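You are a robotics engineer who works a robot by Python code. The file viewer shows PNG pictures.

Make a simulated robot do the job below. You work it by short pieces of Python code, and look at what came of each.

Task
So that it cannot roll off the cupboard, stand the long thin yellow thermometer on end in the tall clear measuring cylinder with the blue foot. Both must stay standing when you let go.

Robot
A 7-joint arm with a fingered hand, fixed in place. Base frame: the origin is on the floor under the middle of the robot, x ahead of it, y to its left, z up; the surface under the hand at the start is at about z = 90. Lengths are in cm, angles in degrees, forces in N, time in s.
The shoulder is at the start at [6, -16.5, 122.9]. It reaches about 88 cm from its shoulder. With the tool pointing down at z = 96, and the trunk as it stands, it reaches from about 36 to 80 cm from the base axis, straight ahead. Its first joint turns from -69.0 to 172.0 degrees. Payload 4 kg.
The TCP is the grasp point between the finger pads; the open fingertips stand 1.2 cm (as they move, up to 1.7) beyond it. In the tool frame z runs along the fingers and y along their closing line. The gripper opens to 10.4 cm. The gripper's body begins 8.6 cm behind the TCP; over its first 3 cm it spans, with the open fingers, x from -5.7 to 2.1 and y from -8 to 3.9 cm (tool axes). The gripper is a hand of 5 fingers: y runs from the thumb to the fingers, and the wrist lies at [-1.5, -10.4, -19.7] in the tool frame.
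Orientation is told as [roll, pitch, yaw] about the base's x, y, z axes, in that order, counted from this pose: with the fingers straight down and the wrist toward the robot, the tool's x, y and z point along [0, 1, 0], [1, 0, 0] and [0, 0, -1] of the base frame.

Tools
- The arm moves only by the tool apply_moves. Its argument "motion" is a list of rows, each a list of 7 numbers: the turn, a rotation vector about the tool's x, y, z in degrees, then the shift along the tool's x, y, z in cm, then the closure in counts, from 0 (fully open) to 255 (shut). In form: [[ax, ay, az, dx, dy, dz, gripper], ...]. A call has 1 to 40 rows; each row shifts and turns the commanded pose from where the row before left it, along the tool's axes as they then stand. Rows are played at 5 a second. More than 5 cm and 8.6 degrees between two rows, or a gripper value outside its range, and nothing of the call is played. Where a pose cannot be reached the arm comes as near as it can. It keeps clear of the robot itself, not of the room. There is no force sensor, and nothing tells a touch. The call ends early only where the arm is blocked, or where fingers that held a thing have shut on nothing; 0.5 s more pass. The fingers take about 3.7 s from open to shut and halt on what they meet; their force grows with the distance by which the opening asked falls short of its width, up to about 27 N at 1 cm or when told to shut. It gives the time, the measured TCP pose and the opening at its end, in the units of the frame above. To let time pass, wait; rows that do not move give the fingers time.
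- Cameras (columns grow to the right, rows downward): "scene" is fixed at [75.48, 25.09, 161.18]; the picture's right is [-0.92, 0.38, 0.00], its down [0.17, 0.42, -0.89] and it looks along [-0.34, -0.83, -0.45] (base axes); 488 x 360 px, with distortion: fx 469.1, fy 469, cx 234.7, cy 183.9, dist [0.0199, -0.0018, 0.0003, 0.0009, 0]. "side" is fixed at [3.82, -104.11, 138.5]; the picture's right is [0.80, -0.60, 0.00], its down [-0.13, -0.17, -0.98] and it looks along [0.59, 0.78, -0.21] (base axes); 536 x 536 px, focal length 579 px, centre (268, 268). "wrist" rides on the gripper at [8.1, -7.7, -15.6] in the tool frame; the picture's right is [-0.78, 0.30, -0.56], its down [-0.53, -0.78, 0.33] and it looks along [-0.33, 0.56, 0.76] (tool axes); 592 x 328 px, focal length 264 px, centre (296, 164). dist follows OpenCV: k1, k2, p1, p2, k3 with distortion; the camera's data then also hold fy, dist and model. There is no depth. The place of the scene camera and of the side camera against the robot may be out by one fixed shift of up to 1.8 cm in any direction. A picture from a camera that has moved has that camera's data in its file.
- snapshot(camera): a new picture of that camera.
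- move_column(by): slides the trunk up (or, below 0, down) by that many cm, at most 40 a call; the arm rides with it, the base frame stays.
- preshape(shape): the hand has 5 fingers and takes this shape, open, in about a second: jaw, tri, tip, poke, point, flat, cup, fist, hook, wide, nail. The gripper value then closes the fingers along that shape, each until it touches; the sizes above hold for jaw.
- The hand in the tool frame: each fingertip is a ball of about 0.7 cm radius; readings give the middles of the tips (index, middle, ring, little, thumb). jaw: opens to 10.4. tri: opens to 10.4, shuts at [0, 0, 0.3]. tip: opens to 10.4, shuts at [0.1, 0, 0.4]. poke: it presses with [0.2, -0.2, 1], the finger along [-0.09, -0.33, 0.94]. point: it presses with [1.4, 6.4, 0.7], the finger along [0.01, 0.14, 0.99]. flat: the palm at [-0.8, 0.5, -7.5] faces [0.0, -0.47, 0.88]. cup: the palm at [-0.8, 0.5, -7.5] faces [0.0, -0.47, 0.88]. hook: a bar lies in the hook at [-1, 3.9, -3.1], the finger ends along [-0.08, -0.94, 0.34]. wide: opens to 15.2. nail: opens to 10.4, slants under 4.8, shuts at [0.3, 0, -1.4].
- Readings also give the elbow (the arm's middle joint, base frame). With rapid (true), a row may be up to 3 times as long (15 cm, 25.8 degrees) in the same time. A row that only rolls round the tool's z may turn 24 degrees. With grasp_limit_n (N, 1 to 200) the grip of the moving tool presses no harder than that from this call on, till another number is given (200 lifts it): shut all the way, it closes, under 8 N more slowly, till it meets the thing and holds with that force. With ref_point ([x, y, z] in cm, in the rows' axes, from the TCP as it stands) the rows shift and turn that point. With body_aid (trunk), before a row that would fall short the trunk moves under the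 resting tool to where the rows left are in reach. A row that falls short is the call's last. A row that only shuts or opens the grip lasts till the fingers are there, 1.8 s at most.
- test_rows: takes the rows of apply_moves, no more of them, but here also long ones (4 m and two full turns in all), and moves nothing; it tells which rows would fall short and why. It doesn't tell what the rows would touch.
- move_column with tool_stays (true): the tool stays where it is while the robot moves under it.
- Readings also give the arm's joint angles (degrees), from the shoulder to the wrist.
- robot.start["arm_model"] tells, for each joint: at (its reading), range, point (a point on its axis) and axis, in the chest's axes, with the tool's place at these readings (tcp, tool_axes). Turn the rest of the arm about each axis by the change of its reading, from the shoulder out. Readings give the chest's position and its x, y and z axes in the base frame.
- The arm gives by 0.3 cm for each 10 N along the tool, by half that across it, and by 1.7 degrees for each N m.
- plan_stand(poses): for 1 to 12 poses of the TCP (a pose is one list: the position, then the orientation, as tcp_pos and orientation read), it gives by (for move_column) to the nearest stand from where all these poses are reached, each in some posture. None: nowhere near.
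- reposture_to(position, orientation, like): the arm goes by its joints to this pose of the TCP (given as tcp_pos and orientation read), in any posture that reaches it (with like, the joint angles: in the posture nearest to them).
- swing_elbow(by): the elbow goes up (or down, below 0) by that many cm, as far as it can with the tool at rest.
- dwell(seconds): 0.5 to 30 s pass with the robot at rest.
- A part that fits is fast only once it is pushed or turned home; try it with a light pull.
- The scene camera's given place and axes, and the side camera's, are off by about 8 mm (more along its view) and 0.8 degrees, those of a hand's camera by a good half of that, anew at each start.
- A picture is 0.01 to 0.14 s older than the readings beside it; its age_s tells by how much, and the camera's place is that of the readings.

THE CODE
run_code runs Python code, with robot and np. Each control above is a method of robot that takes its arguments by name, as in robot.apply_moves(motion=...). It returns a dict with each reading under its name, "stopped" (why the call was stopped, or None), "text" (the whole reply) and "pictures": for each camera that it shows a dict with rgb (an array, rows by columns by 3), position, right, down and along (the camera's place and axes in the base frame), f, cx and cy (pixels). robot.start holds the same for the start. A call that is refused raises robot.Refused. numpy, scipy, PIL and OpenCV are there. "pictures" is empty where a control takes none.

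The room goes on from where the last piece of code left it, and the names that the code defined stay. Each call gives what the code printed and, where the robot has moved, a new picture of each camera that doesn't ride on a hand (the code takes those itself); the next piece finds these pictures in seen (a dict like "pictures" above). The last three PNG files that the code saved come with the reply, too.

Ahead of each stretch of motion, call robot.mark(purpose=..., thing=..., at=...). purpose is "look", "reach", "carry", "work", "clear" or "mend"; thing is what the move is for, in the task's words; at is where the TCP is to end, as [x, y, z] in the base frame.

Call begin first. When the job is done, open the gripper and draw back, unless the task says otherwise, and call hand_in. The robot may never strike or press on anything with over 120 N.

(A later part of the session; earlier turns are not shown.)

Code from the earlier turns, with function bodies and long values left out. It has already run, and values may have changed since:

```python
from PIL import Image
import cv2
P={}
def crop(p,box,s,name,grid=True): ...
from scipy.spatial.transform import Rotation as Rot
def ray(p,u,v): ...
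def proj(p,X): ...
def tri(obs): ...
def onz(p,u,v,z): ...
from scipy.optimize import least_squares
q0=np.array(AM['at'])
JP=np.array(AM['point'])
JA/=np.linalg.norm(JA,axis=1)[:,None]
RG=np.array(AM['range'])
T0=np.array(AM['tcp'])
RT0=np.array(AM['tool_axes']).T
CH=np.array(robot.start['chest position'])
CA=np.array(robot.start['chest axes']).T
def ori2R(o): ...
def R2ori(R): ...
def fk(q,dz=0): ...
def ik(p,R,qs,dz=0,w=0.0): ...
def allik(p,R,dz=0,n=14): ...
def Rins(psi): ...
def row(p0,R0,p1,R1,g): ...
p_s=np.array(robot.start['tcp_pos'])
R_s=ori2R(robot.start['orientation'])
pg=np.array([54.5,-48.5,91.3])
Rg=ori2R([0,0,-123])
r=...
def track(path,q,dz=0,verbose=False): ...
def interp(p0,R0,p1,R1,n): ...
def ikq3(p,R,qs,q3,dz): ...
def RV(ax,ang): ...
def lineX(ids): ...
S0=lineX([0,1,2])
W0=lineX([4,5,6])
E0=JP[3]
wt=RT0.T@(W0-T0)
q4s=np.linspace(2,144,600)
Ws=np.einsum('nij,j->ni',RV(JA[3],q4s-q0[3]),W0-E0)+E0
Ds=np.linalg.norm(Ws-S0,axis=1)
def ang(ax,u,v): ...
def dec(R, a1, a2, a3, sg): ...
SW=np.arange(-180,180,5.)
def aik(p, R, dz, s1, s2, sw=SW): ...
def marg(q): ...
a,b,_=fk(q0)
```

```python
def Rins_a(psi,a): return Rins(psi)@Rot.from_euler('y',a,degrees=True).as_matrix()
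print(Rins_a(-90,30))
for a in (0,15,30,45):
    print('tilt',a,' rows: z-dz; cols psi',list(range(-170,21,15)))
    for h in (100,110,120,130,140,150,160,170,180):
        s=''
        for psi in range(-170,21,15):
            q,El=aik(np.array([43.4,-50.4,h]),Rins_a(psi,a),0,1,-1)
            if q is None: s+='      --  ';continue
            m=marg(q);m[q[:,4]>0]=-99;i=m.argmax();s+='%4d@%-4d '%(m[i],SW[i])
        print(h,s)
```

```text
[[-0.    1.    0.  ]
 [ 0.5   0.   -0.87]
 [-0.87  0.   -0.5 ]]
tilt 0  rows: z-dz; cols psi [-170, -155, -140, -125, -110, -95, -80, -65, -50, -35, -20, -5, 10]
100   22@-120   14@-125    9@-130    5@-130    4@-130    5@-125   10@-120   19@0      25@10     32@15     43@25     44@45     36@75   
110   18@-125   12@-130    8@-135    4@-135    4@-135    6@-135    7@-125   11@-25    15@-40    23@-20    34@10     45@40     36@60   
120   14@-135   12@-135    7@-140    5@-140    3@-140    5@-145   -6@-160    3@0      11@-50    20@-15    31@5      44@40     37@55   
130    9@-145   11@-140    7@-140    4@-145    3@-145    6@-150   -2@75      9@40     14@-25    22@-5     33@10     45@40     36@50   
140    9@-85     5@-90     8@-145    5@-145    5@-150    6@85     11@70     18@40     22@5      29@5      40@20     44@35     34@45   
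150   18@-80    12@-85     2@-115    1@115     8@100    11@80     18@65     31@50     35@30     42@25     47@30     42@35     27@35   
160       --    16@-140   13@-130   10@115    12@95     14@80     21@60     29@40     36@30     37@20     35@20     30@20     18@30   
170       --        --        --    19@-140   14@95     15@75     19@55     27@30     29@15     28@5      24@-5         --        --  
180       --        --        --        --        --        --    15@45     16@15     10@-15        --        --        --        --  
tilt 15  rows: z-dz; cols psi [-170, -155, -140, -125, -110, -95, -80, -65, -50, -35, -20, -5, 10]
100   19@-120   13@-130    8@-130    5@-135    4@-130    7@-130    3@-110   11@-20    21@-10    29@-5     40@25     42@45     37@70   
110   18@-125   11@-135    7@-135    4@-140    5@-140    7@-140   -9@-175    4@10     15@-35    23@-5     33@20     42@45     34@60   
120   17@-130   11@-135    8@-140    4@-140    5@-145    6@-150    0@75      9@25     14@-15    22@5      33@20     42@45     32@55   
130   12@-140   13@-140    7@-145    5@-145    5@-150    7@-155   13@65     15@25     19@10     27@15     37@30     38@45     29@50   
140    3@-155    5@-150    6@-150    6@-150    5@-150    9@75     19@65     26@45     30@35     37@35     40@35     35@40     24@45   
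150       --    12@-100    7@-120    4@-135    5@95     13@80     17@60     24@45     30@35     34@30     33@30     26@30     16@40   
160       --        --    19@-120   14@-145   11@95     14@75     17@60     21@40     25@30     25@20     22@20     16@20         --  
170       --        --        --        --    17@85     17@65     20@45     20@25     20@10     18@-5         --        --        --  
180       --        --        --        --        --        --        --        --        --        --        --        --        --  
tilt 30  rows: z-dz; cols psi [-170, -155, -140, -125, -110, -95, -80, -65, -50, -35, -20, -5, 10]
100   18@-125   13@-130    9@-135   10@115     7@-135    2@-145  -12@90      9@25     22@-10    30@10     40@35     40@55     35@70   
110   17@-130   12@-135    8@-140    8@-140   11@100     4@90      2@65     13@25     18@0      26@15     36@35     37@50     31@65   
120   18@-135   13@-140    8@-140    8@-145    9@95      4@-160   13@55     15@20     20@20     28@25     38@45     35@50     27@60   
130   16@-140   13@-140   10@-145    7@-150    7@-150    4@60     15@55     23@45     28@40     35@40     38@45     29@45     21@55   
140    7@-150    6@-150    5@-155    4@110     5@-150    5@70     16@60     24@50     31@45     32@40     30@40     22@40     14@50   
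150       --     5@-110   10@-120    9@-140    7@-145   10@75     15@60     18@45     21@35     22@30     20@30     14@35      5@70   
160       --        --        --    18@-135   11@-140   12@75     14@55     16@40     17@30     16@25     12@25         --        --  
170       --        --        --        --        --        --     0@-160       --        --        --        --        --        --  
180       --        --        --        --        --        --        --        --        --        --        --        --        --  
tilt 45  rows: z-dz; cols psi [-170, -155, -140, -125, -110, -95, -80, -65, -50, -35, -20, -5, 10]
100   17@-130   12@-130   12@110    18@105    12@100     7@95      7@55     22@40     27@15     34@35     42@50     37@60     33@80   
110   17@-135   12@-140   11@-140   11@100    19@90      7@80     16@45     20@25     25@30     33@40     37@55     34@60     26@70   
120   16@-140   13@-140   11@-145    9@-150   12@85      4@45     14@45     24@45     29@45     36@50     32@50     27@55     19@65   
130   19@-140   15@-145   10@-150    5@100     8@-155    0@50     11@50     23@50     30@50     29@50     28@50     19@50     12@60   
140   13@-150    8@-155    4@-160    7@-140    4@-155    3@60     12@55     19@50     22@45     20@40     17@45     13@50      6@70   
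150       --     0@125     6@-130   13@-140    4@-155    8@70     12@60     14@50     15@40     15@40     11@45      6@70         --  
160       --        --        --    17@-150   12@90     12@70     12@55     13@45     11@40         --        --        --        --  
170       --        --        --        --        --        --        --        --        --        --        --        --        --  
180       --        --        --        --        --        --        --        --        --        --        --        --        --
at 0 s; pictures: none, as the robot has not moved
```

```python
print('pH rod top',tri([(P['side'],342.5,218),(P['wrist'],315,64)]))
print('probe top',tri([(P['side'],301,231),(P['wrist'],273,69.5)]))
for uv in [(257,392),(348,395),(221,332),(455,340),(535,490),(95,535)]: print(uv,onz(P['side'],*uv,90))
def Ryp(yaw,pit): return ori2R([0,0,yaw])@Rot.from_euler('y',-pit,degrees=True).as_matrix()
print(Ryp(70,90),Rins(-20))
def mk(Wp): return [row(*Wp[i],*Wp[i+1],0) for i in range(len(Wp)-1)]
pre=[(p_s,R_s),(pg+[2,2,12],Rg),(pg,Rg),(pg+[0,0,4],Rg)]
for yawE in (55,70):
  for name,keys in {'lin':[((56,-46,110),-85,25),((55,-45,124),-40,50),((53,-45,137),10,72),((50,-47,145),yawE-15,88)],
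                  'early':[((57,-47,108),-105,35),((57,-46,122),-65,62),((55,-46,137),0,80),((51,-48,145),yawE-15,90)]}.items():
    Wp=pre+[(np.array(p,float),Ryp(y,t)) for p,y,t in keys]+[(np.array([43.4,-50.4,145]),Ryp(yawE,90)),(np.array([43.4,-50.4,117]),Ryp(yawE,90))]
    r=robot.test_rows(motion=mk(Wp));print(yawE,name,r['text'].split('\n')[0])
    q=q0.copy()
    for i in range(len(Wp)-1):
        o=track(interp(*Wp[i],*Wp[i+1],8),q);q=o[-1][0];a=fk(q)[2]
        print('   ',q.round(),round(max(e for _,e in o),2),a[3],a[5],'bulb',Wp[i+1][0]+26*Wp[i+1][1][:,0])
```

```text
pH rod top (array([ 91.26, -15.54, 122.81]), [np.float64(0.2666587184440261), np.float64(0.2666587184440463)])
probe top (array([ 85.19,  -9.03, 119.71]), [np.float64(0.2172775581513167), np.float64(0.21727755815132713)])
(257, 392) [ 66.82 -17.5   90.  ]
(348, 395) [ 80.21 -29.41  90.  ]
(221, 332) [81.23 18.19 90.  ]
(455, 340) [124.56 -22.54  90.  ]
(535, 490) [ 78.86 -68.22  90.  ]
(95, 535) [ 25.28 -39.7   90.  ]
[[-0.    0.34  0.94]
 [ 0.    0.94 -0.34]
 [-1.    0.   -0.  ]] [[ 0.    0.34  0.94]
 [ 0.    0.94 -0.34]
 [-1.    0.    0.  ]]
55 lin would fall short: row 6, 7, 8, 9 (row 6: joint 3, 7 at its end (1 is at the shoulder); short by 1.1 cm and 4.0 degrees; another posture of the arm reaches the last pose; with body_aid the robot looks for a place from which the rows are in reach)
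    [  96.   50. -101.   63. -111.  112.  -50.] 0.0 [ 29.26 -41.43 125.  ] [ 60.94 -36.92 123.03] bulb [ 78.31 -60.66 103.3 ]
    [  84.   52. -103.   62. -111.   99.  -45.] 0.0 [ 28.41 -42.15 120.26] [ 58.94 -38.93 111.03] bulb [ 76.31 -62.66  91.3 ]
    [  89.   54. -103.   65. -111.  103.  -46.] 0.0 [ 27.86 -42.73 121.92] [ 58.94 -38.93 115.03] bulb [ 76.31 -62.66  95.3 ]
    [ 105.   46. -108.   60. -115.  113.  -99.] 0.0 [ 30.34 -39.78 128.59] [ 62.04 -34.98 128.51] bulb [ 79.47 -43.95  99.01]
    [ 123.   48. -116.   80. -127.  111. -144.] 0.0 [ 26.9  -40.47 135.33] [ 56.08 -27.45 137.83] bulb [ 65.74 -32.2  104.08]
    [ 165.   56. -147.  110. -131.   78. -172.] 1.74 [ 12.82 -44.27 141.47] [ 40.12 -27.59 143.56] bulb [ 51.6  -37.09 112.27]
    [ 169.   68. -147.  116. -157.   59. -172.] 12.39 [ 10.38 -47.6  136.16] [ 36.75 -30.22 141.64] bulb [ 49.42 -46.3  119.02]
    [ 170.   77. -147.  114. -164.   44. -172.] 20.21 [  9.31 -49.37 131.32] [ 36.48 -34.82 140.13] bulb [ 43.4 -50.4 119. ]
    [ 150.   86. -147.  129. -164.   60. -172.] 20.53 [  9.28 -50.38 124.96] [ 34.64 -30.76 125.  ] bulb [ 43.4 -50.4  91. ]
55 early would fall short: row 4, 5, 7, 8, 9 (row 4: joint 4 at its end (1 is at the shoulder); short by 1.7 cm and 5.0 degrees; another posture of the arm reaches the last pose; with body_aid the robot looks for a place from which the rows are in reach)
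    [  96.   50. -101.   63. -111.  112.  -50.] 0.0 [ 29.26 -41.43 125.  ] [ 60.94 -36.92 123.03] bulb [ 78.31 -60.66 103.3 ]
    [  84.   52. -103.   62. -111.   99.  -45.] 0.0 [ 28.41 -42.15 120.26] [ 58.94 -38.93 111.03] bulb [ 76.31 -62.66  91.3 ]
    [  89.   54. -103.   65. -111.  103.  -46.] 0.0 [ 27.86 -42.73 121.92] [ 58.94 -38.93 115.03] bulb [ 76.31 -62.66  95.3 ]
    [  94.   23. -122.    7. -103.  115. -114.] 1.06 [ 38.14 -28.08 124.03] [ 68.27 -38.98 125.13] bulb [ 77.57 -52.51  93.09]
    [ 112.   25. -136.   38. -113.  114. -147.] 0.98 [ 35.68 -29.7  133.5 ] [ 67.73 -29.47 132.58] bulb [ 68.06 -40.84  99.04]
    [ 156.   52. -144.  103. -137.   84. -172.] 0.0 [ 16.58 -42.5  142.27] [ 44.55 -26.84 141.9 ] bulb [ 55.   -41.49 111.39]
    [ 167.   70. -147.  113. -163.   54. -172.] 12.09 [ 10.66 -48.12 134.77] [ 38.14 -32.63 140.51] bulb [ 51. -48. 119.]
    [ 170.   77. -147.  114. -164.   44. -172.] 20.21 [  9.31 -49.37 131.32] [ 36.48 -34.82 140.13] bulb [ 43.4 -50.4 119. ]
    [ 150.   86. -147.  129. -164.   60. -172.] 20.53 [  9.28 -50.38 124.96] [ 34.64 -30.76 125.  ] bulb [ 43.4 -50.4  91. ]
70 lin would fall short: row 6, 7, 8, 9 (row 6: joint 3, 7 at its end (1 is at the shoulder); short by 1.1 cm and 4.0 degrees; another posture of the arm reaches the last pose; with body_aid the robot looks for a place from which the rows are in reach)
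    [  96.   50. -101.   63. -111.  112.  -50.] 0.0 [ 29.26 -41.43 125.  ] [ 60.94 -36.92 123.03] bulb [ 78.31 -60.66 103.3 ]
    [  84.   52. -103.   62. -111.   99.  -45.] 0.0 [ 28.41 -42.15 120.26] [ 58.94 -38.93 111.03] bulb [ 76.31 -62.66  91.3 ]
    [  89.   54. -103.   65. -111.  103.  -46.] 0.0 [ 27.86 -42.73 121.92] [ 58.94 -38.93 115.03] bulb [ 76.31 -62.66  95.3 ]
    [ 105.   46. -108.   60. -115.  113.  -99.] 0.0 [ 30.34 -39.78 128.59] [ 62.04 -34.98 128.51] bulb [ 79.47 -43.95  99.01]
    [ 123.   48. -116.   80. -127.  111. -144.] 0.0 [ 26.9  -40.47 135.33] [ 56.08 -27.45 137.83] bulb [ 65.74 -32.2  104.08]
    [ 165.   56. -147.  110. -131.   78. -172.] 1.74 [ 12.82 -44.27 141.47] [ 40.12 -27.59 143.56] bulb [ 51.6  -37.09 112.27]
    [ 168.   75. -147.  110. -164.   35. -172.] 15.07 [  9.75 -49.1  132.14] [ 37.75 -35.84 140.39] bulb [ 49.26 -46.48 119.02]
    [ 142.   56. -147.    2. -164. -101. -152.] 19.48 [ 19.69 -44.22 137.34] [ 29.88 -71.17 151.4 ] bulb [ 43.4 -50.4 119. ]
    [  86.   69. -104.    2. -164. -107. -172.] 21.47 [ 20.13 -47.54 121.4 ] [ 30.89 -77.73 120.82] bulb [ 43.4 -50.4  91. ]
70 early would fall short: row 4, 5, 7, 8, 9 (row 4: joint 4 at its end (1 is at the shoulder); short by 1.7 cm and 5.0 degrees; another posture of the arm reaches the last pose; with body_aid the robot looks for a place from which the rows are in reach)
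    [  96.   50. -101.   63. -111.  112.  -50.] 0.0 [ 29.26 -41.43 125.  ] [ 60.94 -36.92 123.03] bulb [ 78.31 -60.66 103.3 ]
    [  84.   52. -103.   62. -111.   99.  -45.] 0.0 [ 28.41 -42.15 120.26] [ 58.94 -38.93 111.03] bulb [ 76.31 -62.66  91.3 ]
    [  89.   54. -103.   65. -111.  103.  -46.] 0.0 [ 27.86 -42.73 121.92] [ 58.94 -38.93 115.03] bulb [ 76.31 -62.66  95.3 ]
    [  94.   23. -122.    7. -103.  115. -114.] 1.06 [ 38.14 -28.08 124.03] [ 68.27 -38.98 125.13] bulb [ 77.57 -52.51  93.09]
    [ 112.   25. -136.   38. -113.  114. -147.] 0.98 [ 35.68 -29.7  133.5 ] [ 67.73 -29.47 132.58] bulb [ 68.06 -40.84  99.04]
    [ 156.   52. -144.  103. -137.   84. -172.] 0.0 [ 16.58 -42.5  142.27] [ 44.55 -26.84 141.9 ] bulb [ 55.   -41.49 111.39]
    [ 167.   74. -147.  106. -164.   31. -172.] 14.52 [ 10.   -48.97 132.51] [ 38.79 -37.64 140.91] bulb [ 51. -48. 119.]
    [ 142.   56. -147.    2. -164. -101. -152.] 19.21 [ 19.69 -44.22 137.34] [ 29.88 -71.17 151.4 ] bulb [ 43.4 -50.4 119. ]
    [  86.   69. -104.    2. -164. -107. -172.] 21.47 [ 20.13 -47.54 121.4 ] [ 30.89 -77.73 120.82] bulb [ 43.4 -50.4  91. ]
at 0 s; pictures: scene, side
```

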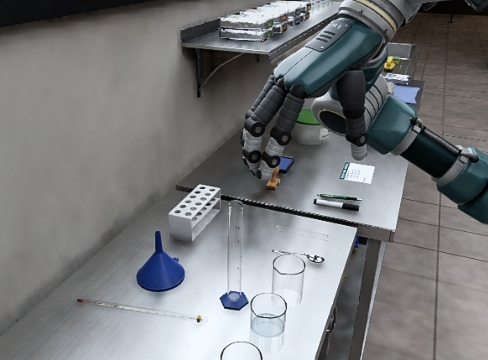

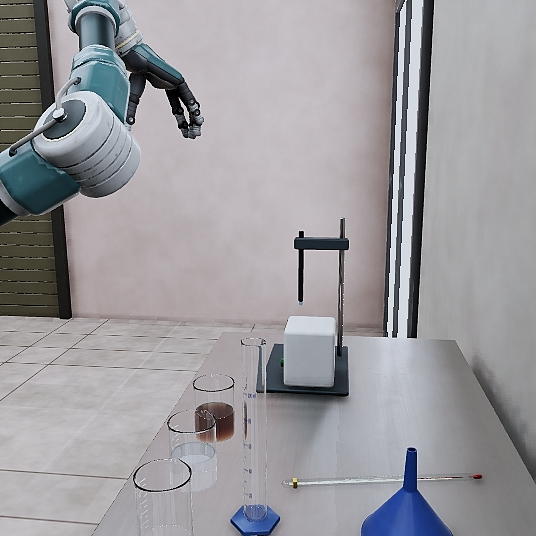

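```python
sw=np.array([-140,-120,-60,0,30,60,80,100.])
for psi in (-170,-110,-80,-50,-20):
  for h in (117,144,165):
    q,El=aik(np.array([43.4,-50.4,h]),Rins(psi),0,1,-1,sw)
    if q is None: continue
    print('psi',psi,'h',h)
    for i in range(len(sw)):
        if marg(q[i])>-5: print('   ',sw[i],q[i].round(),El[i].round(),marg(q[i]).round())
print('grasp')
for dz in (0,8,16):
    q,El=aik(pg,Rg,dz,1,-1,np.arange(-160,160,20.))
    print(dz)
    for i in range(len(q)): print('   ',-160+20*i,q[i].round(),El[i].round(),marg(q[i]).round())
```

```text
-60.0 [ 72.  -7.  63.  62.  29.  85. 168.] [ 39. -14. 113.] 4.0
    0.0 [ 54.  16.  12.  62.  79. 110. 150.] [ 34. -27. 105.] 5.0
psi -170 h 144
    -140.0 [127.   3. 130.  44. -54.  98. 177.] [ 34. -20. 142.] -5.0
    -120.0 [120.  -1. 111.  44. -36.  93. 171.] [ 36. -18. 139.] 1.0
    -60.0 [100.   1.  55.  44.  20.  90. 149.] [ 39. -19. 130.] 23.0
    0.0 [ 90.  20.   0.  44.  74. 106. 134.] [ 38. -28. 125.] 9.0
    30.0 [ 93.  31. -29.  44. 101. 118. 133.] [ 36. -33. 126.] -3.0
psi -110 h 117
    -140.0 [ 127.  -18.  142.  120. -115.   47.  -87.] [ 33.  -7. 141.] 5.0
    0.0 [ 25.   8.  17. 120. 121.  71. 119.] [ 22. -22.  93.] 24.0
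    30.0 [ 20.  33.   2. 120. 133.  92. 135.] [ 18. -35.  97.] 23.0
    60.0 [ 25.  58. -17. 120. 150. 109. 156.] [ 16. -45. 107.] 6.0
    80.0 [ 46.  72. -48. 120. 166. 116. 174.] [ 16. -48. 116.] -2.0
psi -110 h 144
    -140.0 [ 156.  -24.  132.  107.  -87.   25. -146.] [ 20.  -4. 151.] -1.0
    -60.0 [ 90. -24.  47. 107.  99.  43.  72.] [ 38.  -4. 124.] -1.0
    0.0 [ 70.  18.   7. 107. 126.  88.  92.] [ 37. -27. 114.] 27.0
    30.0 [ 71.  41. -13. 107. 145. 106. 110.] [ 31. -39. 116.] 9.0
    100.0 [ 157.   61. -133.  107. -152.  109.  169.] [ 14. -46. 139.] 3.0
psi -110 h 165
    -140.0 [161. -15. 126.  69. -34.  36. 145.] [ 18.  -9. 154.] 8.0
    -120.0 [151. -20. 106.  69.  -2.  32. 125.] [ 22.  -7. 151.] 3.0
    -60.0 [119. -12.  45.  69.  78.  54.  86.] [ 35. -11. 140.] 11.0
    0.0 [108.  18.  -6.  69. 126.  88.  93.] [ 36. -27. 135.] 27.0
    30.0 [114.  33. -33.  69. 151.  99. 106.] [ 32. -34. 136.] 13.0
    80.0 [ 146.   45.  -96.   69. -162.  102.  135.] [ 21. -39. 144.] 2.0
    100.0 [ 160.   41. -123.   69. -144.   97.  146.] [ 16. -38. 147.] 10.0
psi -80 h 117
    -140.0 [ 129.  -10.  134.  135. -167.   73.  -53.] [ 33. -12. 143.] -3.0
    -120.0 [ 114.  -21.  121.  135. -167.   69.  -34.] [ 36.  -6. 135.] -3.0
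    30.0 [  0.  33.  25. 135. 168.  68. 125.] [  8. -36.  95.] -4.0
    60.0 [-15.  58.  23. 135. 168.  75. 154.] [  3. -46. 106.] -4.0
psi -80 h 144
    -140.0 [159. -26. 117. 120. 147.  31. -29.] [ 18.  -3. 152.] -3.0
    -60.0 [ 90. -12.  43. 120. 142.  79.  40.] [ 40. -11. 125.] 11.0
    60.0 [  92.   81.  -44.  120. -153.   92.  141.] [ 13. -50. 124.] 11.0
psi -80 h 165
    -140.0 [165. -20. 110.  83.  69.  27.  47.] [ 15.  -7. 154.] 3.0
    -120.0 [152. -22.  90.  83.  88.  40.  41.] [ 21.  -6. 151.] 1.0
    -60.0 [118.  -4.  35.  83. 126.  78.  55.] [ 35. -15. 140.] 19.0
    30.0 [ 122.   50.  -42.   83. -163.   98.  109.] [ 25. -42. 136.] 1.0
    60.0 [ 151.   58.  -90.   83. -140.   88.  127.] [ 15. -44. 140.] 19.0
    80.0 [ 174.   54. -124.   83. -126.   78.  136.] [ 10. -43. 144.] -4.0
psi -50 h 117
    -140.0 [128.   9. 120. 132. 151. 104. -51.] [ 33. -23. 143.] 11.0
    -120.0 [112.   1. 112. 132. 164. 111. -33.] [ 38. -19. 135.] -0.0
    -60.0 [  60.   -5.   80.  132. -153.  105.   25.] [ 36. -15. 106.] 10.0
    0.0 [  11.   16.   55.  132. -132.   70.   69.] [ 13. -28.  91.] 12.0
    30.0 [ -12.   32.   51.  132. -133.   49.   91.] [  1. -36.  95.] 12.0
    60.0 [ -40.   49.   55.  132. -149.   30.  125.] [ -7. -43. 106.] 12.0
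psi -50 h 144
    -140.0 [150. -13.  96. 117. 125.  80. -15.] [ 23. -11. 152.] 10.0
    -120.0 [133. -13.  81. 117. 134.  93.  -4.] [ 30. -11. 146.] 10.0
    0.0 [  57.   52.   27.  117. -136.   96.   95.] [ 24. -44. 114.] 19.0
    30.0 [  29.   74.   36.  117. -122.   75.  112.] [ 11. -50. 116.] 27.0
psi -50 h 165
    -140.0 [158. -10.  89.  80. 106.  72.  20.] [ 19. -13. 154.] 12.0
    -120.0 [146.  -8.  71.  80. 120.  84.  25.] [ 25. -14. 151.] 15.0
    0.0 [ 119.   53.  -24.   80. -136.   95.   95.] [ 24. -43. 134.] 20.0
    30.0 [ 146.   66.  -71.   80. -114.   78.  106.] [ 14. -47. 136.] 24.0
psi -20 h 117
    0.0 [ 12.  28.  65. 112. -94.  87.  52.] [ 13. -34.  94.] 28.0
    30.0 [-13.  39.  61. 112. -78.  61.  50.] [  1. -39.  98.] 32.0
    60.0 [-43.  50.  64. 112. -52.  38.  36.] [ -7. -44. 108.] 23.0
    80.0 [-69.  56.  73. 112. -20.  28.  11.] [-10. -46. 116.] -3.0
psi -20 h 144
    -140.0 [146.   6.  90.  99. 119. 115. -14.] [ 25. -22. 151.] -0.0
    0.0 [ 49.  62.  37.  99. -95.  89.  81.] [ 19. -47. 114.] 26.0
    30.0 [  0.  77.  63.  99. -76.  66.  79.] [  7. -50. 117.] 45.0
psi -20 h 165
    -140.0 [155.  10.  81.  60. 124. 104.  22.] [ 20. -24. 153.] 11.0
    -120.0 [146.  13.  66.  60. 143. 112.  30.] [ 24. -26. 150.] 3.0
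    -60.0 [ 125.   34.   21.   60. -151.  114.   62.] [ 28. -36. 141.] 1.0
    0.0 [131.  61. -38.  60. -95.  89.  79.] [ 18. -46. 136.] 26.0
    30.0 [162.  68. -92.  60. -69.  74.  76.] [ 11. -47. 137.] 8.0
grasp
0
    -160 [107.  12. 156.  62. -20.  56. -65.] [ 38. -24. 131.] -9.0
    -140 [102.   4. 139.  62.   4.  55. -77.] [ 40. -20. 128.] 8.0
    -120 [ 94.  -3. 122.  62.  28.  58. -90.] [ 40. -17. 124.] 20.0
    -100 [ 85.  -7. 104.  62.  50.  64. -99.] [ 40. -14. 119.] 16.0
    -80 [  75.   -8.   85.   62.   69.   73. -105.] [ 39. -14. 114.] 15.0
    -60 [  65.   -5.   67.   62.   86.   84. -107.] [ 37. -15. 109.] 18.0
    -40 [  57.    0.   49.   62.  103.   94. -106.] [ 35. -18. 105.] 21.0
    -20 [  50.    8.   32.   62.  121.  104. -102.] [ 33. -22. 103.] 11.0
    0 [ 46.  17.  16.  62. 140. 112. -95.] [ 31. -27. 102.] 3.0
    20 [ 44.  27.  -1.  62. 161. 117. -85.] [ 29. -32. 103.] -2.0
    40 [  47.   37.  -19.   62. -176.  119.  -73.] [ 28. -36. 105.] -12.0
    60 [  53.   45.  -41.   62. -154.  116.  -61.] [ 27. -40. 109.] -1.0
    80 [  65.   51.  -68.   62. -133.  110.  -52.] [ 27. -42. 114.] 5.0
    100 [  81.   52.  -98.   62. -115.  101.  -46.] [ 28. -42. 119.] 14.0
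    120 [  96.   49. -126.   62.  -97.   91.  -43.] [ 30. -41. 124.] 21.0
    140 [ 105.   41. -150.   62.  -80.   80.  -43.] [ 32. -38. 128.] -3.0
8
    -160 [ 96.  14. 160.  54. -21.  54. -61.] [ 39. -26. 132.] -13.0
    -140 [ 91.   7. 143.  54.   4.  53. -72.] [ 40. -22. 130.] 4.0
    -120 [ 85.   1. 125.  54.  28.  56. -83.] [ 40. -19. 127.] 22.0
    -100 [ 77.  -3. 107.  54.  50.  61. -92.] [ 39. -17. 123.] 20.0
    -80 [ 69.  -4.  88.  54.  70.  69. -97.] [ 38. -16. 118.] 19.0
    -60 [ 60.  -3.  70.  54.  88.  78. -99.] [ 36. -17. 114.] 20.0
    -40 [ 52.   2.  52.  54. 106.  88. -98.] [ 34. -19. 111.] 25.0
    -20 [ 46.   8.  34.  54. 124.  96. -94.] [ 32. -22. 109.] 19.0
    0 [ 43.  16.  17.  54. 142. 103. -87.] [ 30. -26. 108.] 12.0
    20 [ 41.  25.  -1.  54. 162. 107. -79.] [ 28. -31. 109.] 2.0
    40 [  43.   33.  -20.   54. -177.  108.  -69.] [ 27. -35. 111.] -13.0
    60 [  49.   41.  -41.   54. -156.  106.  -60.] [ 27. -38. 114.] 8.0
    80 [  58.   46.  -66.   54. -137.  101.  -52.] [ 28. -40. 118.] 14.0
    100 [  71.   48.  -93.   54. -118.   94.  -46.] [ 29. -40. 123.] 21.0
    120 [  83.   45. -120.   54. -101.   85.  -43.] [ 31. -39. 127.] 27.0
    140 [  92.   39. -144.   54.  -83.   76.  -43.] [ 33. -37. 130.] 3.0
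16
    -160 [ 81.  17. 165.  38. -21.  57. -59.] [ 38. -27. 132.] -18.0
    -140 [ 78.  11. 146.  38.   2.  56. -67.] [ 38. -24. 131.] 1.0
    -120 [ 74.   6. 128.  38.  26.  58. -75.] [ 38. -22. 128.] 19.0
    -100 [ 69.   3. 109.  38.  48.  61. -81.] [ 37. -20. 126.] 26.0
    -80 [ 62.   2.  91.  38.  68.  67. -85.] [ 36. -20. 123.] 25.0
    -60 [ 56.   3.  72.  38.  88.  73. -86.] [ 35. -20. 121.] 26.0
    -40 [ 51.   6.  53.  38. 106.  80. -86.] [ 33. -22. 118.] 29.0
    -20 [ 46.  11.  35.  38. 125.  86. -83.] [ 31. -24. 117.] 29.0
    0 [ 44.  16.  17.  38. 144.  91. -78.] [ 30. -27. 117.] 20.0
    20 [ 43.  22.  -2.  38. 163.  94. -72.] [ 29. -29. 117.] 1.0
    40 [  44.   28.  -22.   38. -178.   95.  -66.] [ 29. -32. 118.] -14.0
    60 [  48.   34.  -43.   38. -159.   93.  -59.] [ 29. -34. 121.] 5.0
    80 [  54.   37.  -65.   38. -140.   90.  -54.] [ 29. -36. 123.] 24.0
    100 [  62.   39.  -89.   38. -121.   85.  -49.] [ 31. -36. 126.] 30.0
    120 [  70.   38. -113.   38. -102.   79.  -47.] [ 32. -36. 128.] 34.0
    140 [  76.   34. -136.   38.  -84.   72.  -46.] [ 34. -34. 131.] 11.0
at 0 s; pictures: none, as the robot has not moved
```

```python
sw=np.arange(30,150,2.5)
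for a in (0,10,20,30,45,60,75,90):
    ps=list(range(-150,-64,10))
    print('tilt',a,' cols psi',ps)
    for h in (99,108,117,126,135,145):
        s=''
        for psi in ps:
            q,El=aik(np.array([43.4,-50.4,h]),Rins_a(psi,a),0,1,-1,sw)
            if q is None: s+='      --  ';continue
            q[q[:,4]>60,4]-=360;q[q[:,6]>60,6]-=360
            m=marg(q);i=m.argmax();s+='%4d@%-4d '%(np.floor(m[i]),sw[i])
        print('%3d'%h,s)
```

```text
tilt 0  cols psi [-150, -140, -130, -120, -110, -100, -90, -80, -70]
 99   -2@140    -1@137    -1@135    -1@132    -1@130    -9@132   -19@137   -30@145   -44@147  
108   -6@137    -5@135    -5@130    -4@125    -2@120   -12@122   -23@120   -22@147   -37@55   
117   -9@137    -7@132    -6@127    -5@120    -1@112   -11@107   -21@147   -14@147   -23@75   
126  -10@135    -8@130    -7@125    -4@115     0@105    -5@100   -16@85    -19@82    -20@82   
135  -10@135    -8@127    -5@122    -2@112    -4@107    -9@102   -20@87    -31@75    -32@75   
145   -7@132    -7@130    -6@125    -7@122    -9@117   -13@110   -26@90    -37@75    -49@60   
tilt 10  cols psi [-150, -140, -130, -120, -110, -100, -90, -80, -70]
 99    1@135     2@132     2@130     3@125     1@122    -8@127   -18@130   -28@147   -35@50   
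108   -4@132    -2@130    -1@125     1@120     2@115    -7@112   -19@105   -16@147   -24@67   
117   -6@132    -5@127    -3@122    -1@115     2@105    -3@100   -10@90     -8@147   -11@85   
126   -8@132    -7@125    -4@120    -1@112     3@102    -2@95    -14@82    -18@80    -22@80   
135   -8@132    -6@125    -3@120     0@112    -1@105    -6@100   -16@87    -31@70    -35@70   
145   -6@130    -3@125    -3@122    -5@120    -7@115   -12@107   -23@90    -34@75    -45@62   
tilt 20  cols psi [-150, -140, -130, -120, -110, -100, -90, -80, -70]
 99    4@130     4@127     6@122     7@117     4@117    -6@117   -16@117   -20@147   -23@65   
108   -1@127     0@125     2@120     4@112     6@107    -2@105   -10@95    -11@145   -11@82   
117   -4@127    -2@122    -1@117     2@110     6@100     4@92     -2@85     -9@147   -15@82   
126   -5@127    -4@122    -1@115     1@107     5@97      1@92    -12@80    -19@77    -24@77   
135   -6@127    -3@122    -1@115     2@107     2@102    -4@97    -15@85    -28@70    -36@65   
145   -5@130    -2@122    -1@120    -3@115    -5@112   -11@105   -21@90    -32@75    -42@62   
tilt 30  cols psi [-150, -140, -130, -120, -110, -100, -90, -80, -70]
 99    6@125     8@120     9@117    13@112     7@112    -2@110   -11@102   -15@87    -11@80   
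108    2@122     3@117     5@112     8@107    10@100     4@95      1@90      1@87     -7@87   
117   -2@122     0@117     2@110     5@102     9@95      8@87     -1@82    -10@80    -17@82   
126   -3@122    -1@117     1@110     4@102     8@95      1@87    -10@77    -19@72    -27@72   
135   -4@125    -2@117     1@112     5@105     3@97     -3@92    -13@82    -25@70    -37@57   
145   -3@127     0@120     3@115     0@112    -4@110   -10@102   -20@87    -30@75    -40@65   
tilt 45  cols psi [-150, -140, -130, -120, -110, -100, -90, -80, -70]
 99   11@115    13@110    17@107    18@105    12@102     7@97      5@92      7@90     -5@90   
108    6@112     8@107    11@102    15@97     19@92     17@87      5@82     -4@82    -15@85   
117    2@112     4@107     6@100     9@92     14@87      7@80     -2@77    -11@77    -23@77   
126   -1@112     2@107     4@102     8@95     10@85      2@80     -9@72    -19@67    -29@67   
135   -1@117     2@110     4@105     7@95      4@87     -3@85    -12@77    -23@67    -34@60   
145   -1@120     3@115     6@107     2@105    -4@100   -10@97    -19@85    -29@75    -39@67   
tilt 60  cols psi [-150, -140, -130, -120, -110, -100, -90, -80, -70]
 99   16@105    20@102    24@97     23@97     20@92     20@87     11@87     -2@145    -8@140  
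108   10@102    13@97     17@92     21@87     24@82     13@80      3@80     -9@82    -22@85   
117    4@100     7@95     11@90     13@82     17@77      7@75     -4@72    -15@72    -27@75   
126    3@102     6@97      7@90     10@82     12@77      2@72     -8@67    -19@62    -30@62   
135    2@107     4@100     6@92      8@85      6@77     -2@77    -11@75    -22@67    -33@62   
145    2@112     5@107     6@97      4@90     -2@90    -10@92    -19@82    -29@70    -39@60   
tilt 75  cols psi [-150, -140, -130, -120, -110, -100, -90, -80, -70]
 99   24@97     29@95     30@92     28@85     27@82     14@82      2@85     -1@147   -30@95   
108   14@90     19@87     23@82     27@77     22@77     10@77     -2@77    -15@82    -30@82   
117    8@90     11@82     14@77     17@72     16@70      6@70     -5@70    -17@72    -30@70   
126    5@90      8@85     10@77     13@72     13@67      3@65     -8@62    -19@60    -30@57   
135    5@95      6@87      8@80      9@72      8@70     -1@70    -11@70    -22@60    -32@50   
145    5@102     6@92      6@85      7@77      0@80    -10@75    -19@65    -29@57    -38@50   
tilt 90  cols psi [-150, -140, -130, -120, -110, -100, -90, -80, -70]
 99   31@87     30@82     31@77     32@75     20@77      7@82     -8@90    -25@80    -38@70   
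108   21@80     26@77     29@72     29@70     18@72      6@75     -8@80    -22@70    -34@60   
117   12@75     17@72     21@70     25@67     17@67      5@67     -7@70    -19@60    -30@50   
126    7@75     10@70     12@65     16@62     14@60      3@60     -8@60    -18@50    -28@42   
135    5@77      7@72      9@67     11@62     11@60      0@60    -10@52    -20@45    -30@40   
145    5@82      6@75      7@70      8@65      3@65     -7@57    -17@52    -28@45    -39@42
at 0 s; pictures: none, as the robot has not moved
```

```python
sw=np.arange(-120,150,5.)
def rng_ok(m,th=5):
    k=np.where(m>th)[0]
    return '%4d..%-4d'%(sw[k[0]],sw[k[-1]]) if len(k) else '    --    '
for a in (0,20,45):
    ps=list(range(-170,-19,20))
    print('tilt',a,' cols psi',ps)
    for h in (99,108,117,126,135,145,160):
        s=''
        for psi in ps:
            q,El=aik(np.array([43.4,-50.4,h]),Rins_a(psi,a),0,1,1,sw)
            if q is None: s+='        --         |';continue
            m=marg(q);i=m.argmax();s+='%3d@%-4d %s|'%(np.floor(m[i]),sw[i],rng_ok(m))
        print('%3d'%h,s)
for dz in (0,10,16):
    q,El=aik(pg,Rg,dz,1,1,sw);print(dz,marg(q).round()[::2])
print(sw[::2])
```

```text
tilt 0  cols psi [-170, -150, -130, -110, -90, -70, -50, -30]
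 99  20@-55   -75..-10 | 25@-10  -120..20  | 31@5     -35..45  | 37@20    -25..80  | 26@10    -20..120 | 22@10   -120..120 | 26@15    -90..145 | 17@15    -40..95  |
108  21@-45  -120..-5  | 26@-10  -120..20  | 31@5     -35..40  | 28@5     -30..70  | 17@-10   -25..105 | 13@-120 -120..90  | 17@-25   -60..80  | 28@-10   -40..70  |
117  22@-40  -120..-5  | 27@-10   -55..20  | 31@0     -35..35  | 23@-5    -30..60  | 12@-25   -35..90  |  7@-120 -120..80  | 12@-50   -70..75  | 24@-10   -35..70  |
126  23@-40  -120..0   | 27@-10   -55..20  | 31@0     -40..35  | 23@-10   -35..50  | 12@-30   -45..85  |  7@-60   -70..75  | 12@-35  -120..65  | 24@-5    -30..65  |
135  24@-40  -120..5   | 29@-15   -65..25  | 33@-5    -45..30  | 28@-10   -40..40  | 17@-35   -50..80  | 13@-60   -75..65  | 17@-10  -120..60  | 28@5     -25..55  |
145  20@-40  -120..10  | 30@-15  -120..25  | 32@-5    -50..35  | 33@-10   -50..105 | 28@-25   -60..80  | 24@40    -85..60  | 28@15    -95..50  | 38@20    -25..45  |
160         --         | 30@-30  -120..125 | 33@-10  -120..120 | 32@-15   -65..105 | 29@-30   -70..80  | 27@45    -95..60  | 36@30   -120..40  | 38@20   -120..30  |
tilt 20  cols psi [-170, -150, -130, -110, -90, -70, -50, -30]
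 99  21@-40   -90..-10 | 24@-15   -55..15  | 29@0     -35..40  | 30@5     -30..115 | 20@-5   -120..110 | 17@-10  -120..95  | 22@-10  -120..85  | 33@5     -30..85  |
108  20@-40   -85..-10 | 23@-15   -55..10  | 28@-5    -40..25  | 24@-5    -35..105 | 14@-20   -35..95  | 11@-35  -120..85  | 16@-30  -120..75  | 27@10    -20..75  |
117  21@-40   -80..-10 | 24@-20   -55..5   | 27@-10   -40..20  | 23@-15   -40..100 | 13@-30   -45..85  | 10@-55   -75..75  | 15@-10  -120..70  | 26@15    -15..65  |
126  22@-45   -80..-10 | 24@-20   -60..5   | 26@-15   -45..15  | 26@-15   -45..100 | 17@-35   -55..80  | 14@-60   -85..70  | 18@10    -10..60  | 30@20    -10..60  |
135  22@-55   -75..-15 | 25@-25   -75..5   | 25@-20   -55..10  | 25@-20   -50..100 | 21@-35   -60..75  | 22@50    -90..60  | 27@30   -100..55  | 37@35     -5..50  |
145  13@-60  -120..-20 | 25@-30   -80..5   | 26@-20   -65..10  | 25@-25   -60..100 | 20@-40   -70..75  | 24@55    -95..55  | 32@40   -120..40  | 35@35     -5..35  |
160         --         |        --         | 27@-30   -90..120 | 27@-30  -115..105 | 23@-45  -100..80  | 21@-75  -120..55  | 22@30   -120..40  | 22@20   -120..35  |
tilt 45  cols psi [-170, -150, -130, -110, -90, -70, -50, -30]
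 99  20@-35  -105..125 | 22@-20   -55..120 | 26@-10   -45..110 | 26@-5   -120..100 | 21@-15  -120..90  | 21@-25  -105..85  | 27@15    -85..80  | 38@40   -120..80  |
108  19@-40  -105..-15 | 22@-25   -60..-5  | 23@-20   -50..105 | 24@-20   -50..90  | 18@-30  -120..85  | 19@20   -115..75  | 25@25    -95..75  | 35@45      5..75  |
117  19@-45  -100..-20 | 22@-30   -65..-10 | 21@-25   -55..100 | 20@-30   -60..85  | 21@70    -75..75  | 21@45   -120..70  | 27@40   -105..65  | 38@50     10..65  |
126  20@-50   -95..-25 | 21@-35   -75..-15 | 21@-35   -60..-10 | 20@-40   -65..85  | 19@70    -80..70  | 28@60   -120..60  | 33@50   -120..60  | 33@50     15..55  |
135  20@-60   -95..-30 | 21@-40  -105..-15 | 21@-40   -70..-15 | 19@-45   -75..85  | 16@-65   -90..70  | 21@55   -120..55  | 24@45   -120..45  | 25@45     20..45  |
145  13@-80   -90..-45 | 22@-55  -100..-20 | 22@-45  -115..-20 | 19@-50   -95..90  | 18@-70  -120..70  | 16@-95  -120..55  | 17@40   -120..50  | 17@40     20..45  |
160         --         |        --         |        --         | 25@-75  -120..110 | 23@-90  -120..80  | 21@-110 -120..60  | 12@-120 -120..55  |        --         |
0 [12. 18. 16. 15. 15. 16. 18. 20. 21. 16. 11.  7.  3. -0. -2. -4. -4. -3. -1.  2.  5. 10. 14. 19. 21.  8. -3.]
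10 [11. 23. 21. 20. 20. 20. 21. 23. 25. 25. 21. 18. 15. 13. 11. 10. 10. 10. 12. 14. 16. 20. 23. 27. 29. 17.  5.]
16 [10. 21. 26. 26. 25. 26. 26. 28. 29. 31. 29. 26. 24. 23. 21. 21. 20. 21. 22. 23. 25. 27. 30. 33. 34. 22. 11.]
[-120. -110. -100.  -90.  -80.  -70.  -60.  -50.  -40.  -30.  -20.  -10.    0.   10.   20.   30.   40.   50.   60.   70.   80.   90.  100.  110.  120.  130.
  140.]
at 0 s; pictures: none, as the robot has not moved
```

```python
def Rins_ab(psi,a,b):
    # rod direction in the tool frame tilted a toward +z and b toward +y
    u=np.array([np.cos(np.radians(a))*np.cos(np.radians(b)),np.sin(np.radians(b)),np.sin(np.radians(a))*np.cos(np.radians(b))])
    ax=np.cross(u,[1,0,0]);s=np.linalg.norm(ax)
    C=Rot.from_rotvec(ax/max(s,1e-9)*np.arctan2(s,u[0])).as_matrix()
    return Rins(psi)@C
sw=np.arange(60,150,1.)
for a in (0,5,10,15,20):
    s=''
    for b in (-10,-5,0,5,10):
        res=[]
        for h in (99,105,111,118,126):
            best=(-99,)
            for psi in range(-130,-99,2):
                q,El=aik(np.array([43.4,-50.4,h]),Rins_ab(psi,a,b),0,1,-1,sw)
                q[q[:,4]>60,4]-=360;q[q[:,6]>60,6]-=360
                m=marg(q);i=m.argmax();best=max(best,(m[i],psi,sw[i]))
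            res.append(best)
        w=min(res);s+=' b%3d: %5.1f psi %d |'%(b,w[0],w[1])
    print('a',a,s)
DZ=np.array([0,0,18.])
for a in (0,5,10,20):
  for psi in (-116,-110):
    Ri=Rins_a(psi,a);Rga=Rg@Rot.from_euler('y',a,degrees=True).as_matrix()
    Wp=[(p_s,R_s),(pg+[2,2,12]-DZ,Rga),(pg-DZ,Rga),(pg+[0,0,4]-DZ,Rga),(np.array([54,-48,115])-DZ,Ryp(-75,35)),(np.array([50,-49,138])-DZ,Ryp(-35,72-a)),(np.array([43.4,-50.4,144])-DZ,Ri),(np.array([43.4,-50.4,135])-DZ,Ri),(np.array([43.4,-50.4,126])-DZ,Ri),(np.array([43.4,-50.4,117.5])-DZ,Ri)]
    r=robot.test_rows(motion=mk(Wp));print(a,psi,r['text'].split('\n')[0])
```

```text
a 0  b-10:  -4.1 psi -112 | b -5:  -2.5 psi -110 | b  0:  -0.9 psi -110 | b  5:   0.9 psi -110 | b 10:   0.1 psi -114 |
a 5  b-10:  -2.5 psi -112 | b -5:  -0.9 psi -112 | b  0:   1.0 psi -112 | b  5:   2.0 psi -110 | b 10:   1.4 psi -116 |
a 10  b-10:  -0.4 psi -112 | b -5:   1.4 psi -112 | b  0:   2.9 psi -110 | b  5:   3.5 psi -112 | b 10:   2.8 psi -114 |
a 15  b-10:   1.8 psi -112 | b -5:   3.6 psi -112 | b  0:   5.4 psi -110 | b  5:   4.7 psi -112 | b 10:   3.8 psi -114 |
a 20  b-10:   4.1 psi -112 | b -5:   5.6 psi -112 | b  0:   7.0 psi -108 | b  5:   5.9 psi -112 | b 10:   4.9 psi -116 |
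0 -116 would fall short: row 6, 7, 8, 9 (row 6: joint 3, 6 at its end (1 is at the shoulder); short by 1.8 cm and 4.0 degrees; another posture of the arm reaches the last pose; with body_aid the robot looks for a place from which the rows are in reach)
0 -110 would fall short: row 8 (row 8: joint 3, 5, 6 at its end (1 is at the shoulder); short by 6.7 cm and 1.0 degrees; another posture of the arm reaches the last pose; with body_aid the robot looks for a place from which the rows are in reach)
5 -116 every row is in reach
5 -110 every row is in reach
10 -116 every row is in reach
10 -110 every row is in reach
20 -116 every row is in reach
20 -110 every row is in reach
at 0 s; pictures: scene, side
```

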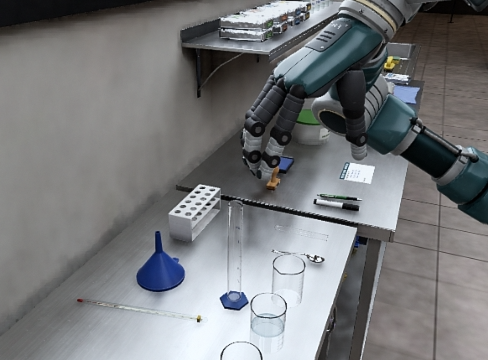

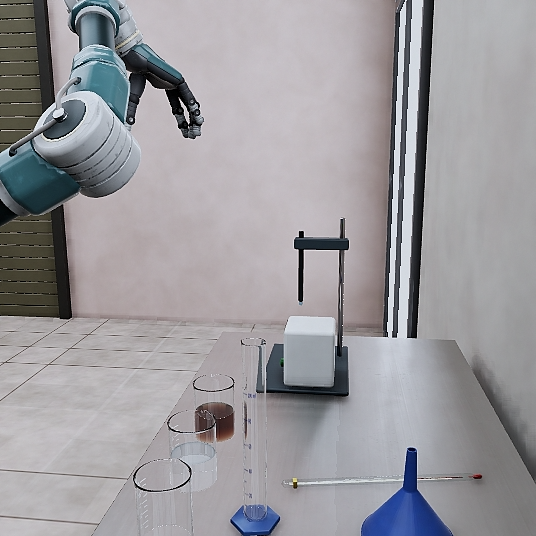

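```python
sw=np.arange(0,150,2.5)
for p,R in ((p_s,R_s),(np.array([57,-42,112.]),Rg)):
  for dz in (0,6,12,18):
    q,El=aik(p,R,dz,1,-1,sw);m=marg(q);i=m.argmax();print(dz,m[i].round(1),sw[i],q[i].round(),El[i])
def avg(c,n=6):
    ps=[robot.snapshot(camera=c)['pictures'][c] for _ in range(n)]
    p=dict(ps[-1]);p['rgb']=np.mean([x['rgb'].astype(float) for x in ps],0);return p
V0={c:avg(c) for c in ('scene','side','wrist')}
r=robot.snapshot(camera='wrist');print(r['text'])
def tipsW(r): return np.array(r['tcp_pos'])+np.array(r['fingertips'])@ori2R(r['orientation']).T
def crop2(p,box,s,name,X=None,rad=0.7,lines=()):
    crop(p,box,s,name);a=np.array(Image.open(name))
    f=lambda Y:((proj(p,Y)-box[:2]+0.5)*s)
    if X is not None:
        for x in X:
            c=f(x);rr=rad*p['f']/((x-p['position'])@p['along'])*s
            cv2.circle(a,(int(c[0]),int(c[1])),int(abs(rr)),(255,255,0),1);cv2.circle(a,(int(c[0]),int(c[1])),2,(255,0,0),-1)
    for L in lines: cv2.polylines(a,[f(np.array(L)).astype(np.int32)],False,(0,255,0),1)
    Image.fromarray(a).save(name)
X=tipsW(robot.start)
crop2(V0['scene'],(230,110,380,195),8,'a.png',X);crop2(V0['side'],(115,85,215,150),10,'b.png',X);crop2(V0['wrist'],(230,120,400,328),5,'c.png',X)
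```

```text
0 23.2 102.5 [ 147.   39. -103.   87.  -75.   90. -134.] [ 21.57 -36.58 145.67]
6 27.4 100.0 [ 141.   45. -101.   98.  -80.   88. -127.] [ 22.5  -38.98 148.58]
12 31.6 100.0 [ 137.   48. -102.  107.  -85.   83. -122.] [ 22.92 -40.67 152.05]
18 29.3 95.0 [ 125.   52.  -95.  115.  -95.   84. -117.] [ 24.71 -42.15 153.46]
0 8.5 125.0 [ 123.   39. -138.   64.  -82.  106.  -47.] [ 30.   -36.75 136.33]
6 12.7 122.5 [ 115.   41. -134.   66.  -86.  102.  -43.] [ 30.69 -37.82 139.03]
12 15.6 120.0 [ 107.   43. -129.   66.  -90.   99.  -40.] [ 31.43 -38.4  141.3 ]
18 19.8 120.0 [  99.   42. -126.   63.  -93.   95.  -38.] [ 32.29 -38.13 143.81]
taken
at 0 s; pictures: a.png, b.png, c.png
```

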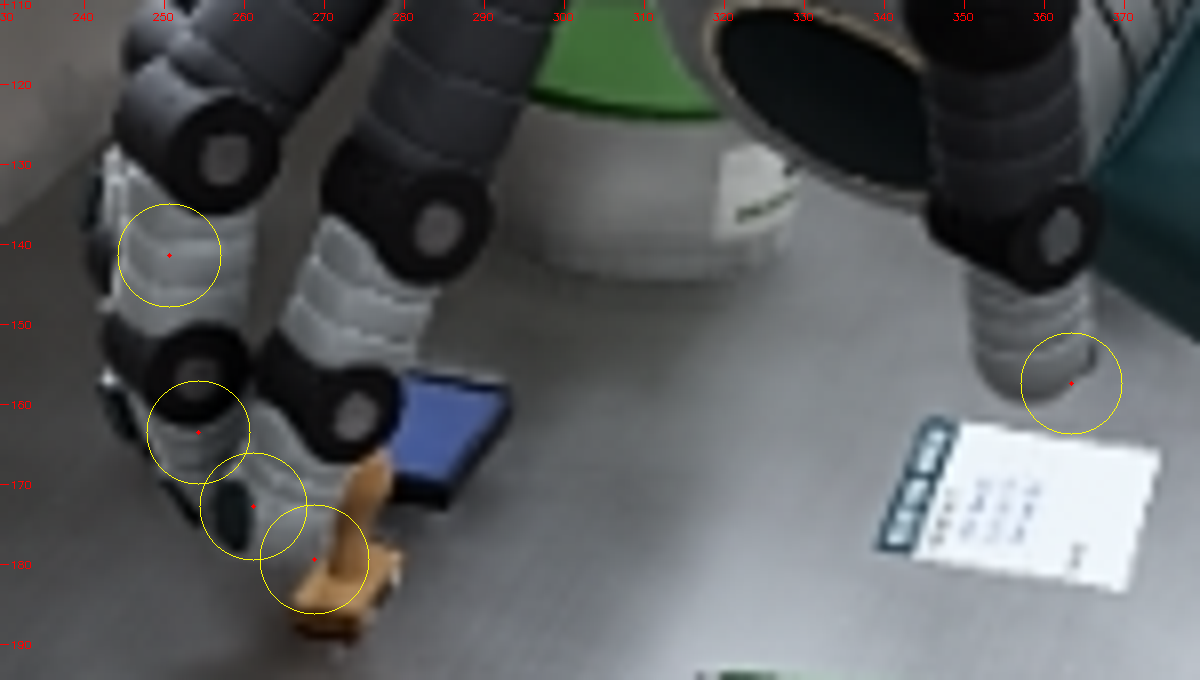

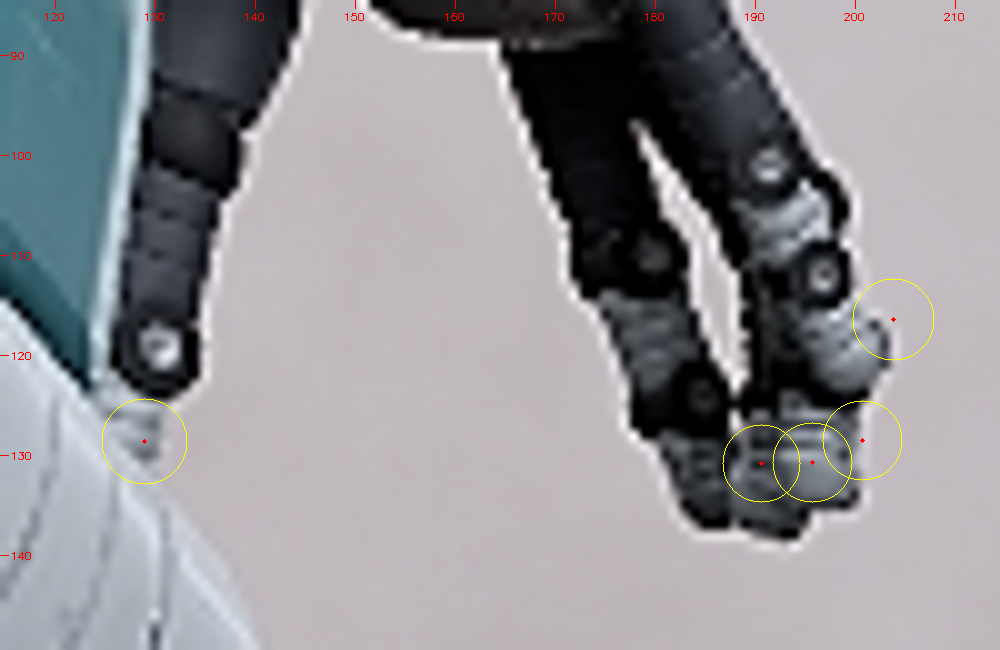

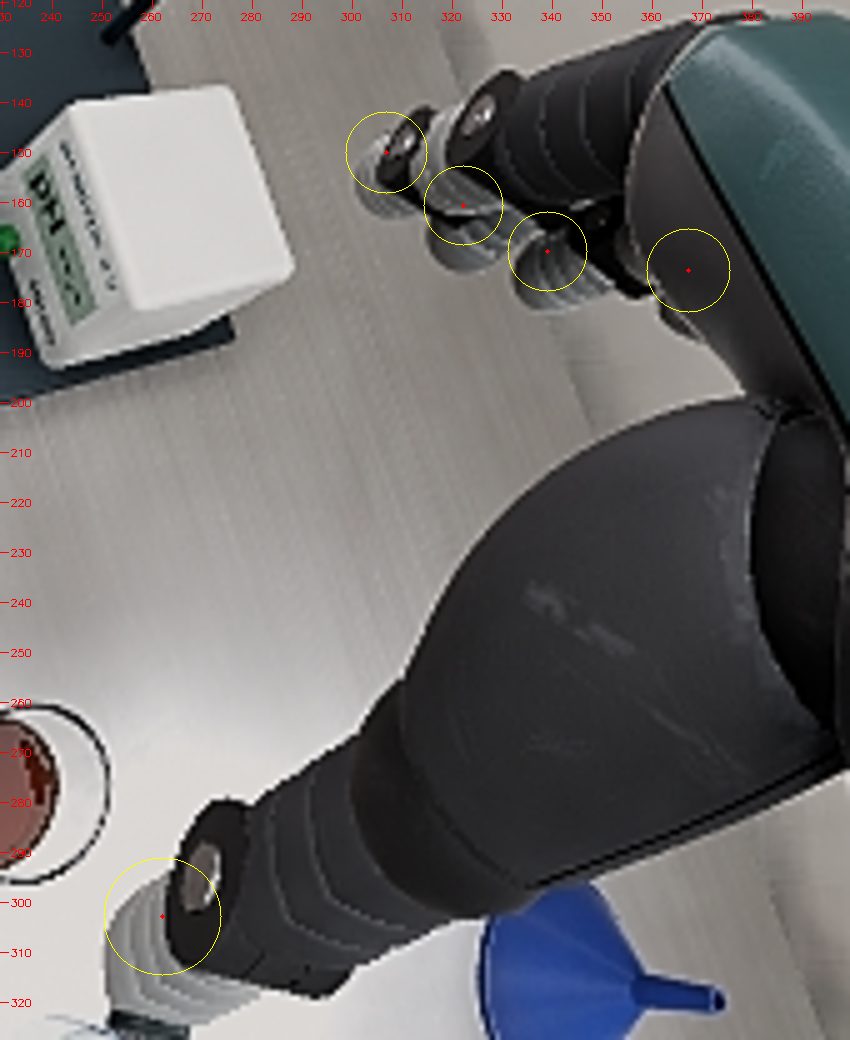

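```python
def ease(n):
    t=np.linspace(0,1,n+1)[1:]; v=np.minimum(1,np.minimum(t-0.5/n,1-t+0.5/n)/0.22+0.08); s=np.cumsum(v); return s/s[-1]
def seg(p0,R0,p1,R1,n,g0,g1):
    rv=Rot.from_matrix(R0.T@R1).as_rotvec()
    return [(p0+(p1-p0)*t,R0@Rot.from_rotvec(rv*t).as_matrix(),g0+(g1-g0)*t) for t in ease(n)]
def torows(p,R,path):
    rows=[]
    for p1,R1,g in path: rows.append(row(p,R,p1,R1,round(g)));p,R=p1,R1
    return rows
def tilt(a): return Rot.from_euler('y',a,degrees=True).as_matrix()
robot.mark(purpose='reach',thing='long thin yellow thermometer',at=[54.5,-48.5,91.3])
r=robot.preshape(shape='tri');print(r['text'])
r=robot.move_column(by=17,tool_stays=True);print(r['text'])
pc=np.array(r['tcp_pos']);Rc=ori2R(r['orientation'])
p1=np.array([58.5,-45.3,107.]);R1=Rg@tilt(5)
rows=torows(pc,Rc,seg(pc,Rc,p1,R1,20,0,180))
print(robot.test_rows(motion=rows)['text'],np.linalg.norm(np.array(rows)[:,:3],axis=1).max())
if not robot.test_rows(motion=rows)['would fall short']:
    r=robot.apply_moves(motion=rows);print(r['text']);pc,Rc=p1,R1
    r1=r;V1={c:avg(c) for c in ('scene','side','wrist')}
    crop2(V1['wrist'],(0,0,592,328),2,'a.png',tipsW(r1))
```

```text
time: 0.9
tcp_pos: [50.32, -13.37, 140.97]
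orientation: [0.1, 0.0, -0.1]
finger_gap: 10.21
shape: tri
fingertips: [[0.75, 5.84, 0.28], [-0.86, 5.86, 0.43], [-2.49, -0.78, -5.05], [-3.67, -0.93, -5.62], [0.03, -5.93, 0.14]]
joint angles: [123.0, 37.1, -66.5, 87.0, -94.6, 110.8, -131.6]
elbow: [29.21, -35.5, 138.9]
trunk travel left (down, up): [-72.4, 18.6]
chest position: [0.41, -0.32, 122.89]
chest axes: [[1.0, 0.0, -0.0024], [0.0, 1.0, 0.0025], [0.0024, -0.0025, 1.0]]
time: 4.1
tcp_pos: [50.32, -13.21, 140.81]
orientation: [0.1, 0.0, -0.1]
finger_gap: 10.21
shape: tri
fingertips: [[0.75, 5.84, 0.28], [-0.86, 5.86, 0.43], [-2.57, -0.74, -5.53], [-3.63, -0.82, -6.2], [-0.04, -5.92, 0.11]]
joint angles: [106.7, 49.5, -70.8, 113.3, -100.8, 98.2, -119.2]
elbow: [28.2, -41.25, 146.79]
trunk travel left (down, up): [-89.4, 1.6]
chest position: [0.23, -0.35, 139.65]
chest axes: [[1.0, 0.0, -0.0024], [0.0, 1.0, 0.0027], [0.0024, -0.0027, 1.0]]
every row is in reach
fingertips at the last pose, as now bent (base frame): [[56.1, -50.6, 106.9], [54.6, -49.8, 106.7], [56.4, -43.1, 112.4], [55.5, -42.4, 113.0], [61.8, -40.3, 106.9]] 7.554327653629018
Traceback (most recent call last):
  File "code16", line 19, in <module>
    if not robot.test_rows(motion=rows)['would fall short']:
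           ~~~~~~~~~~~~~~~~~~~~~~~~~~~~^^^^^^^^^^^^^^^^^^^^
KeyError: 'would fall short'
at 4 s; pictures: scene, side
```

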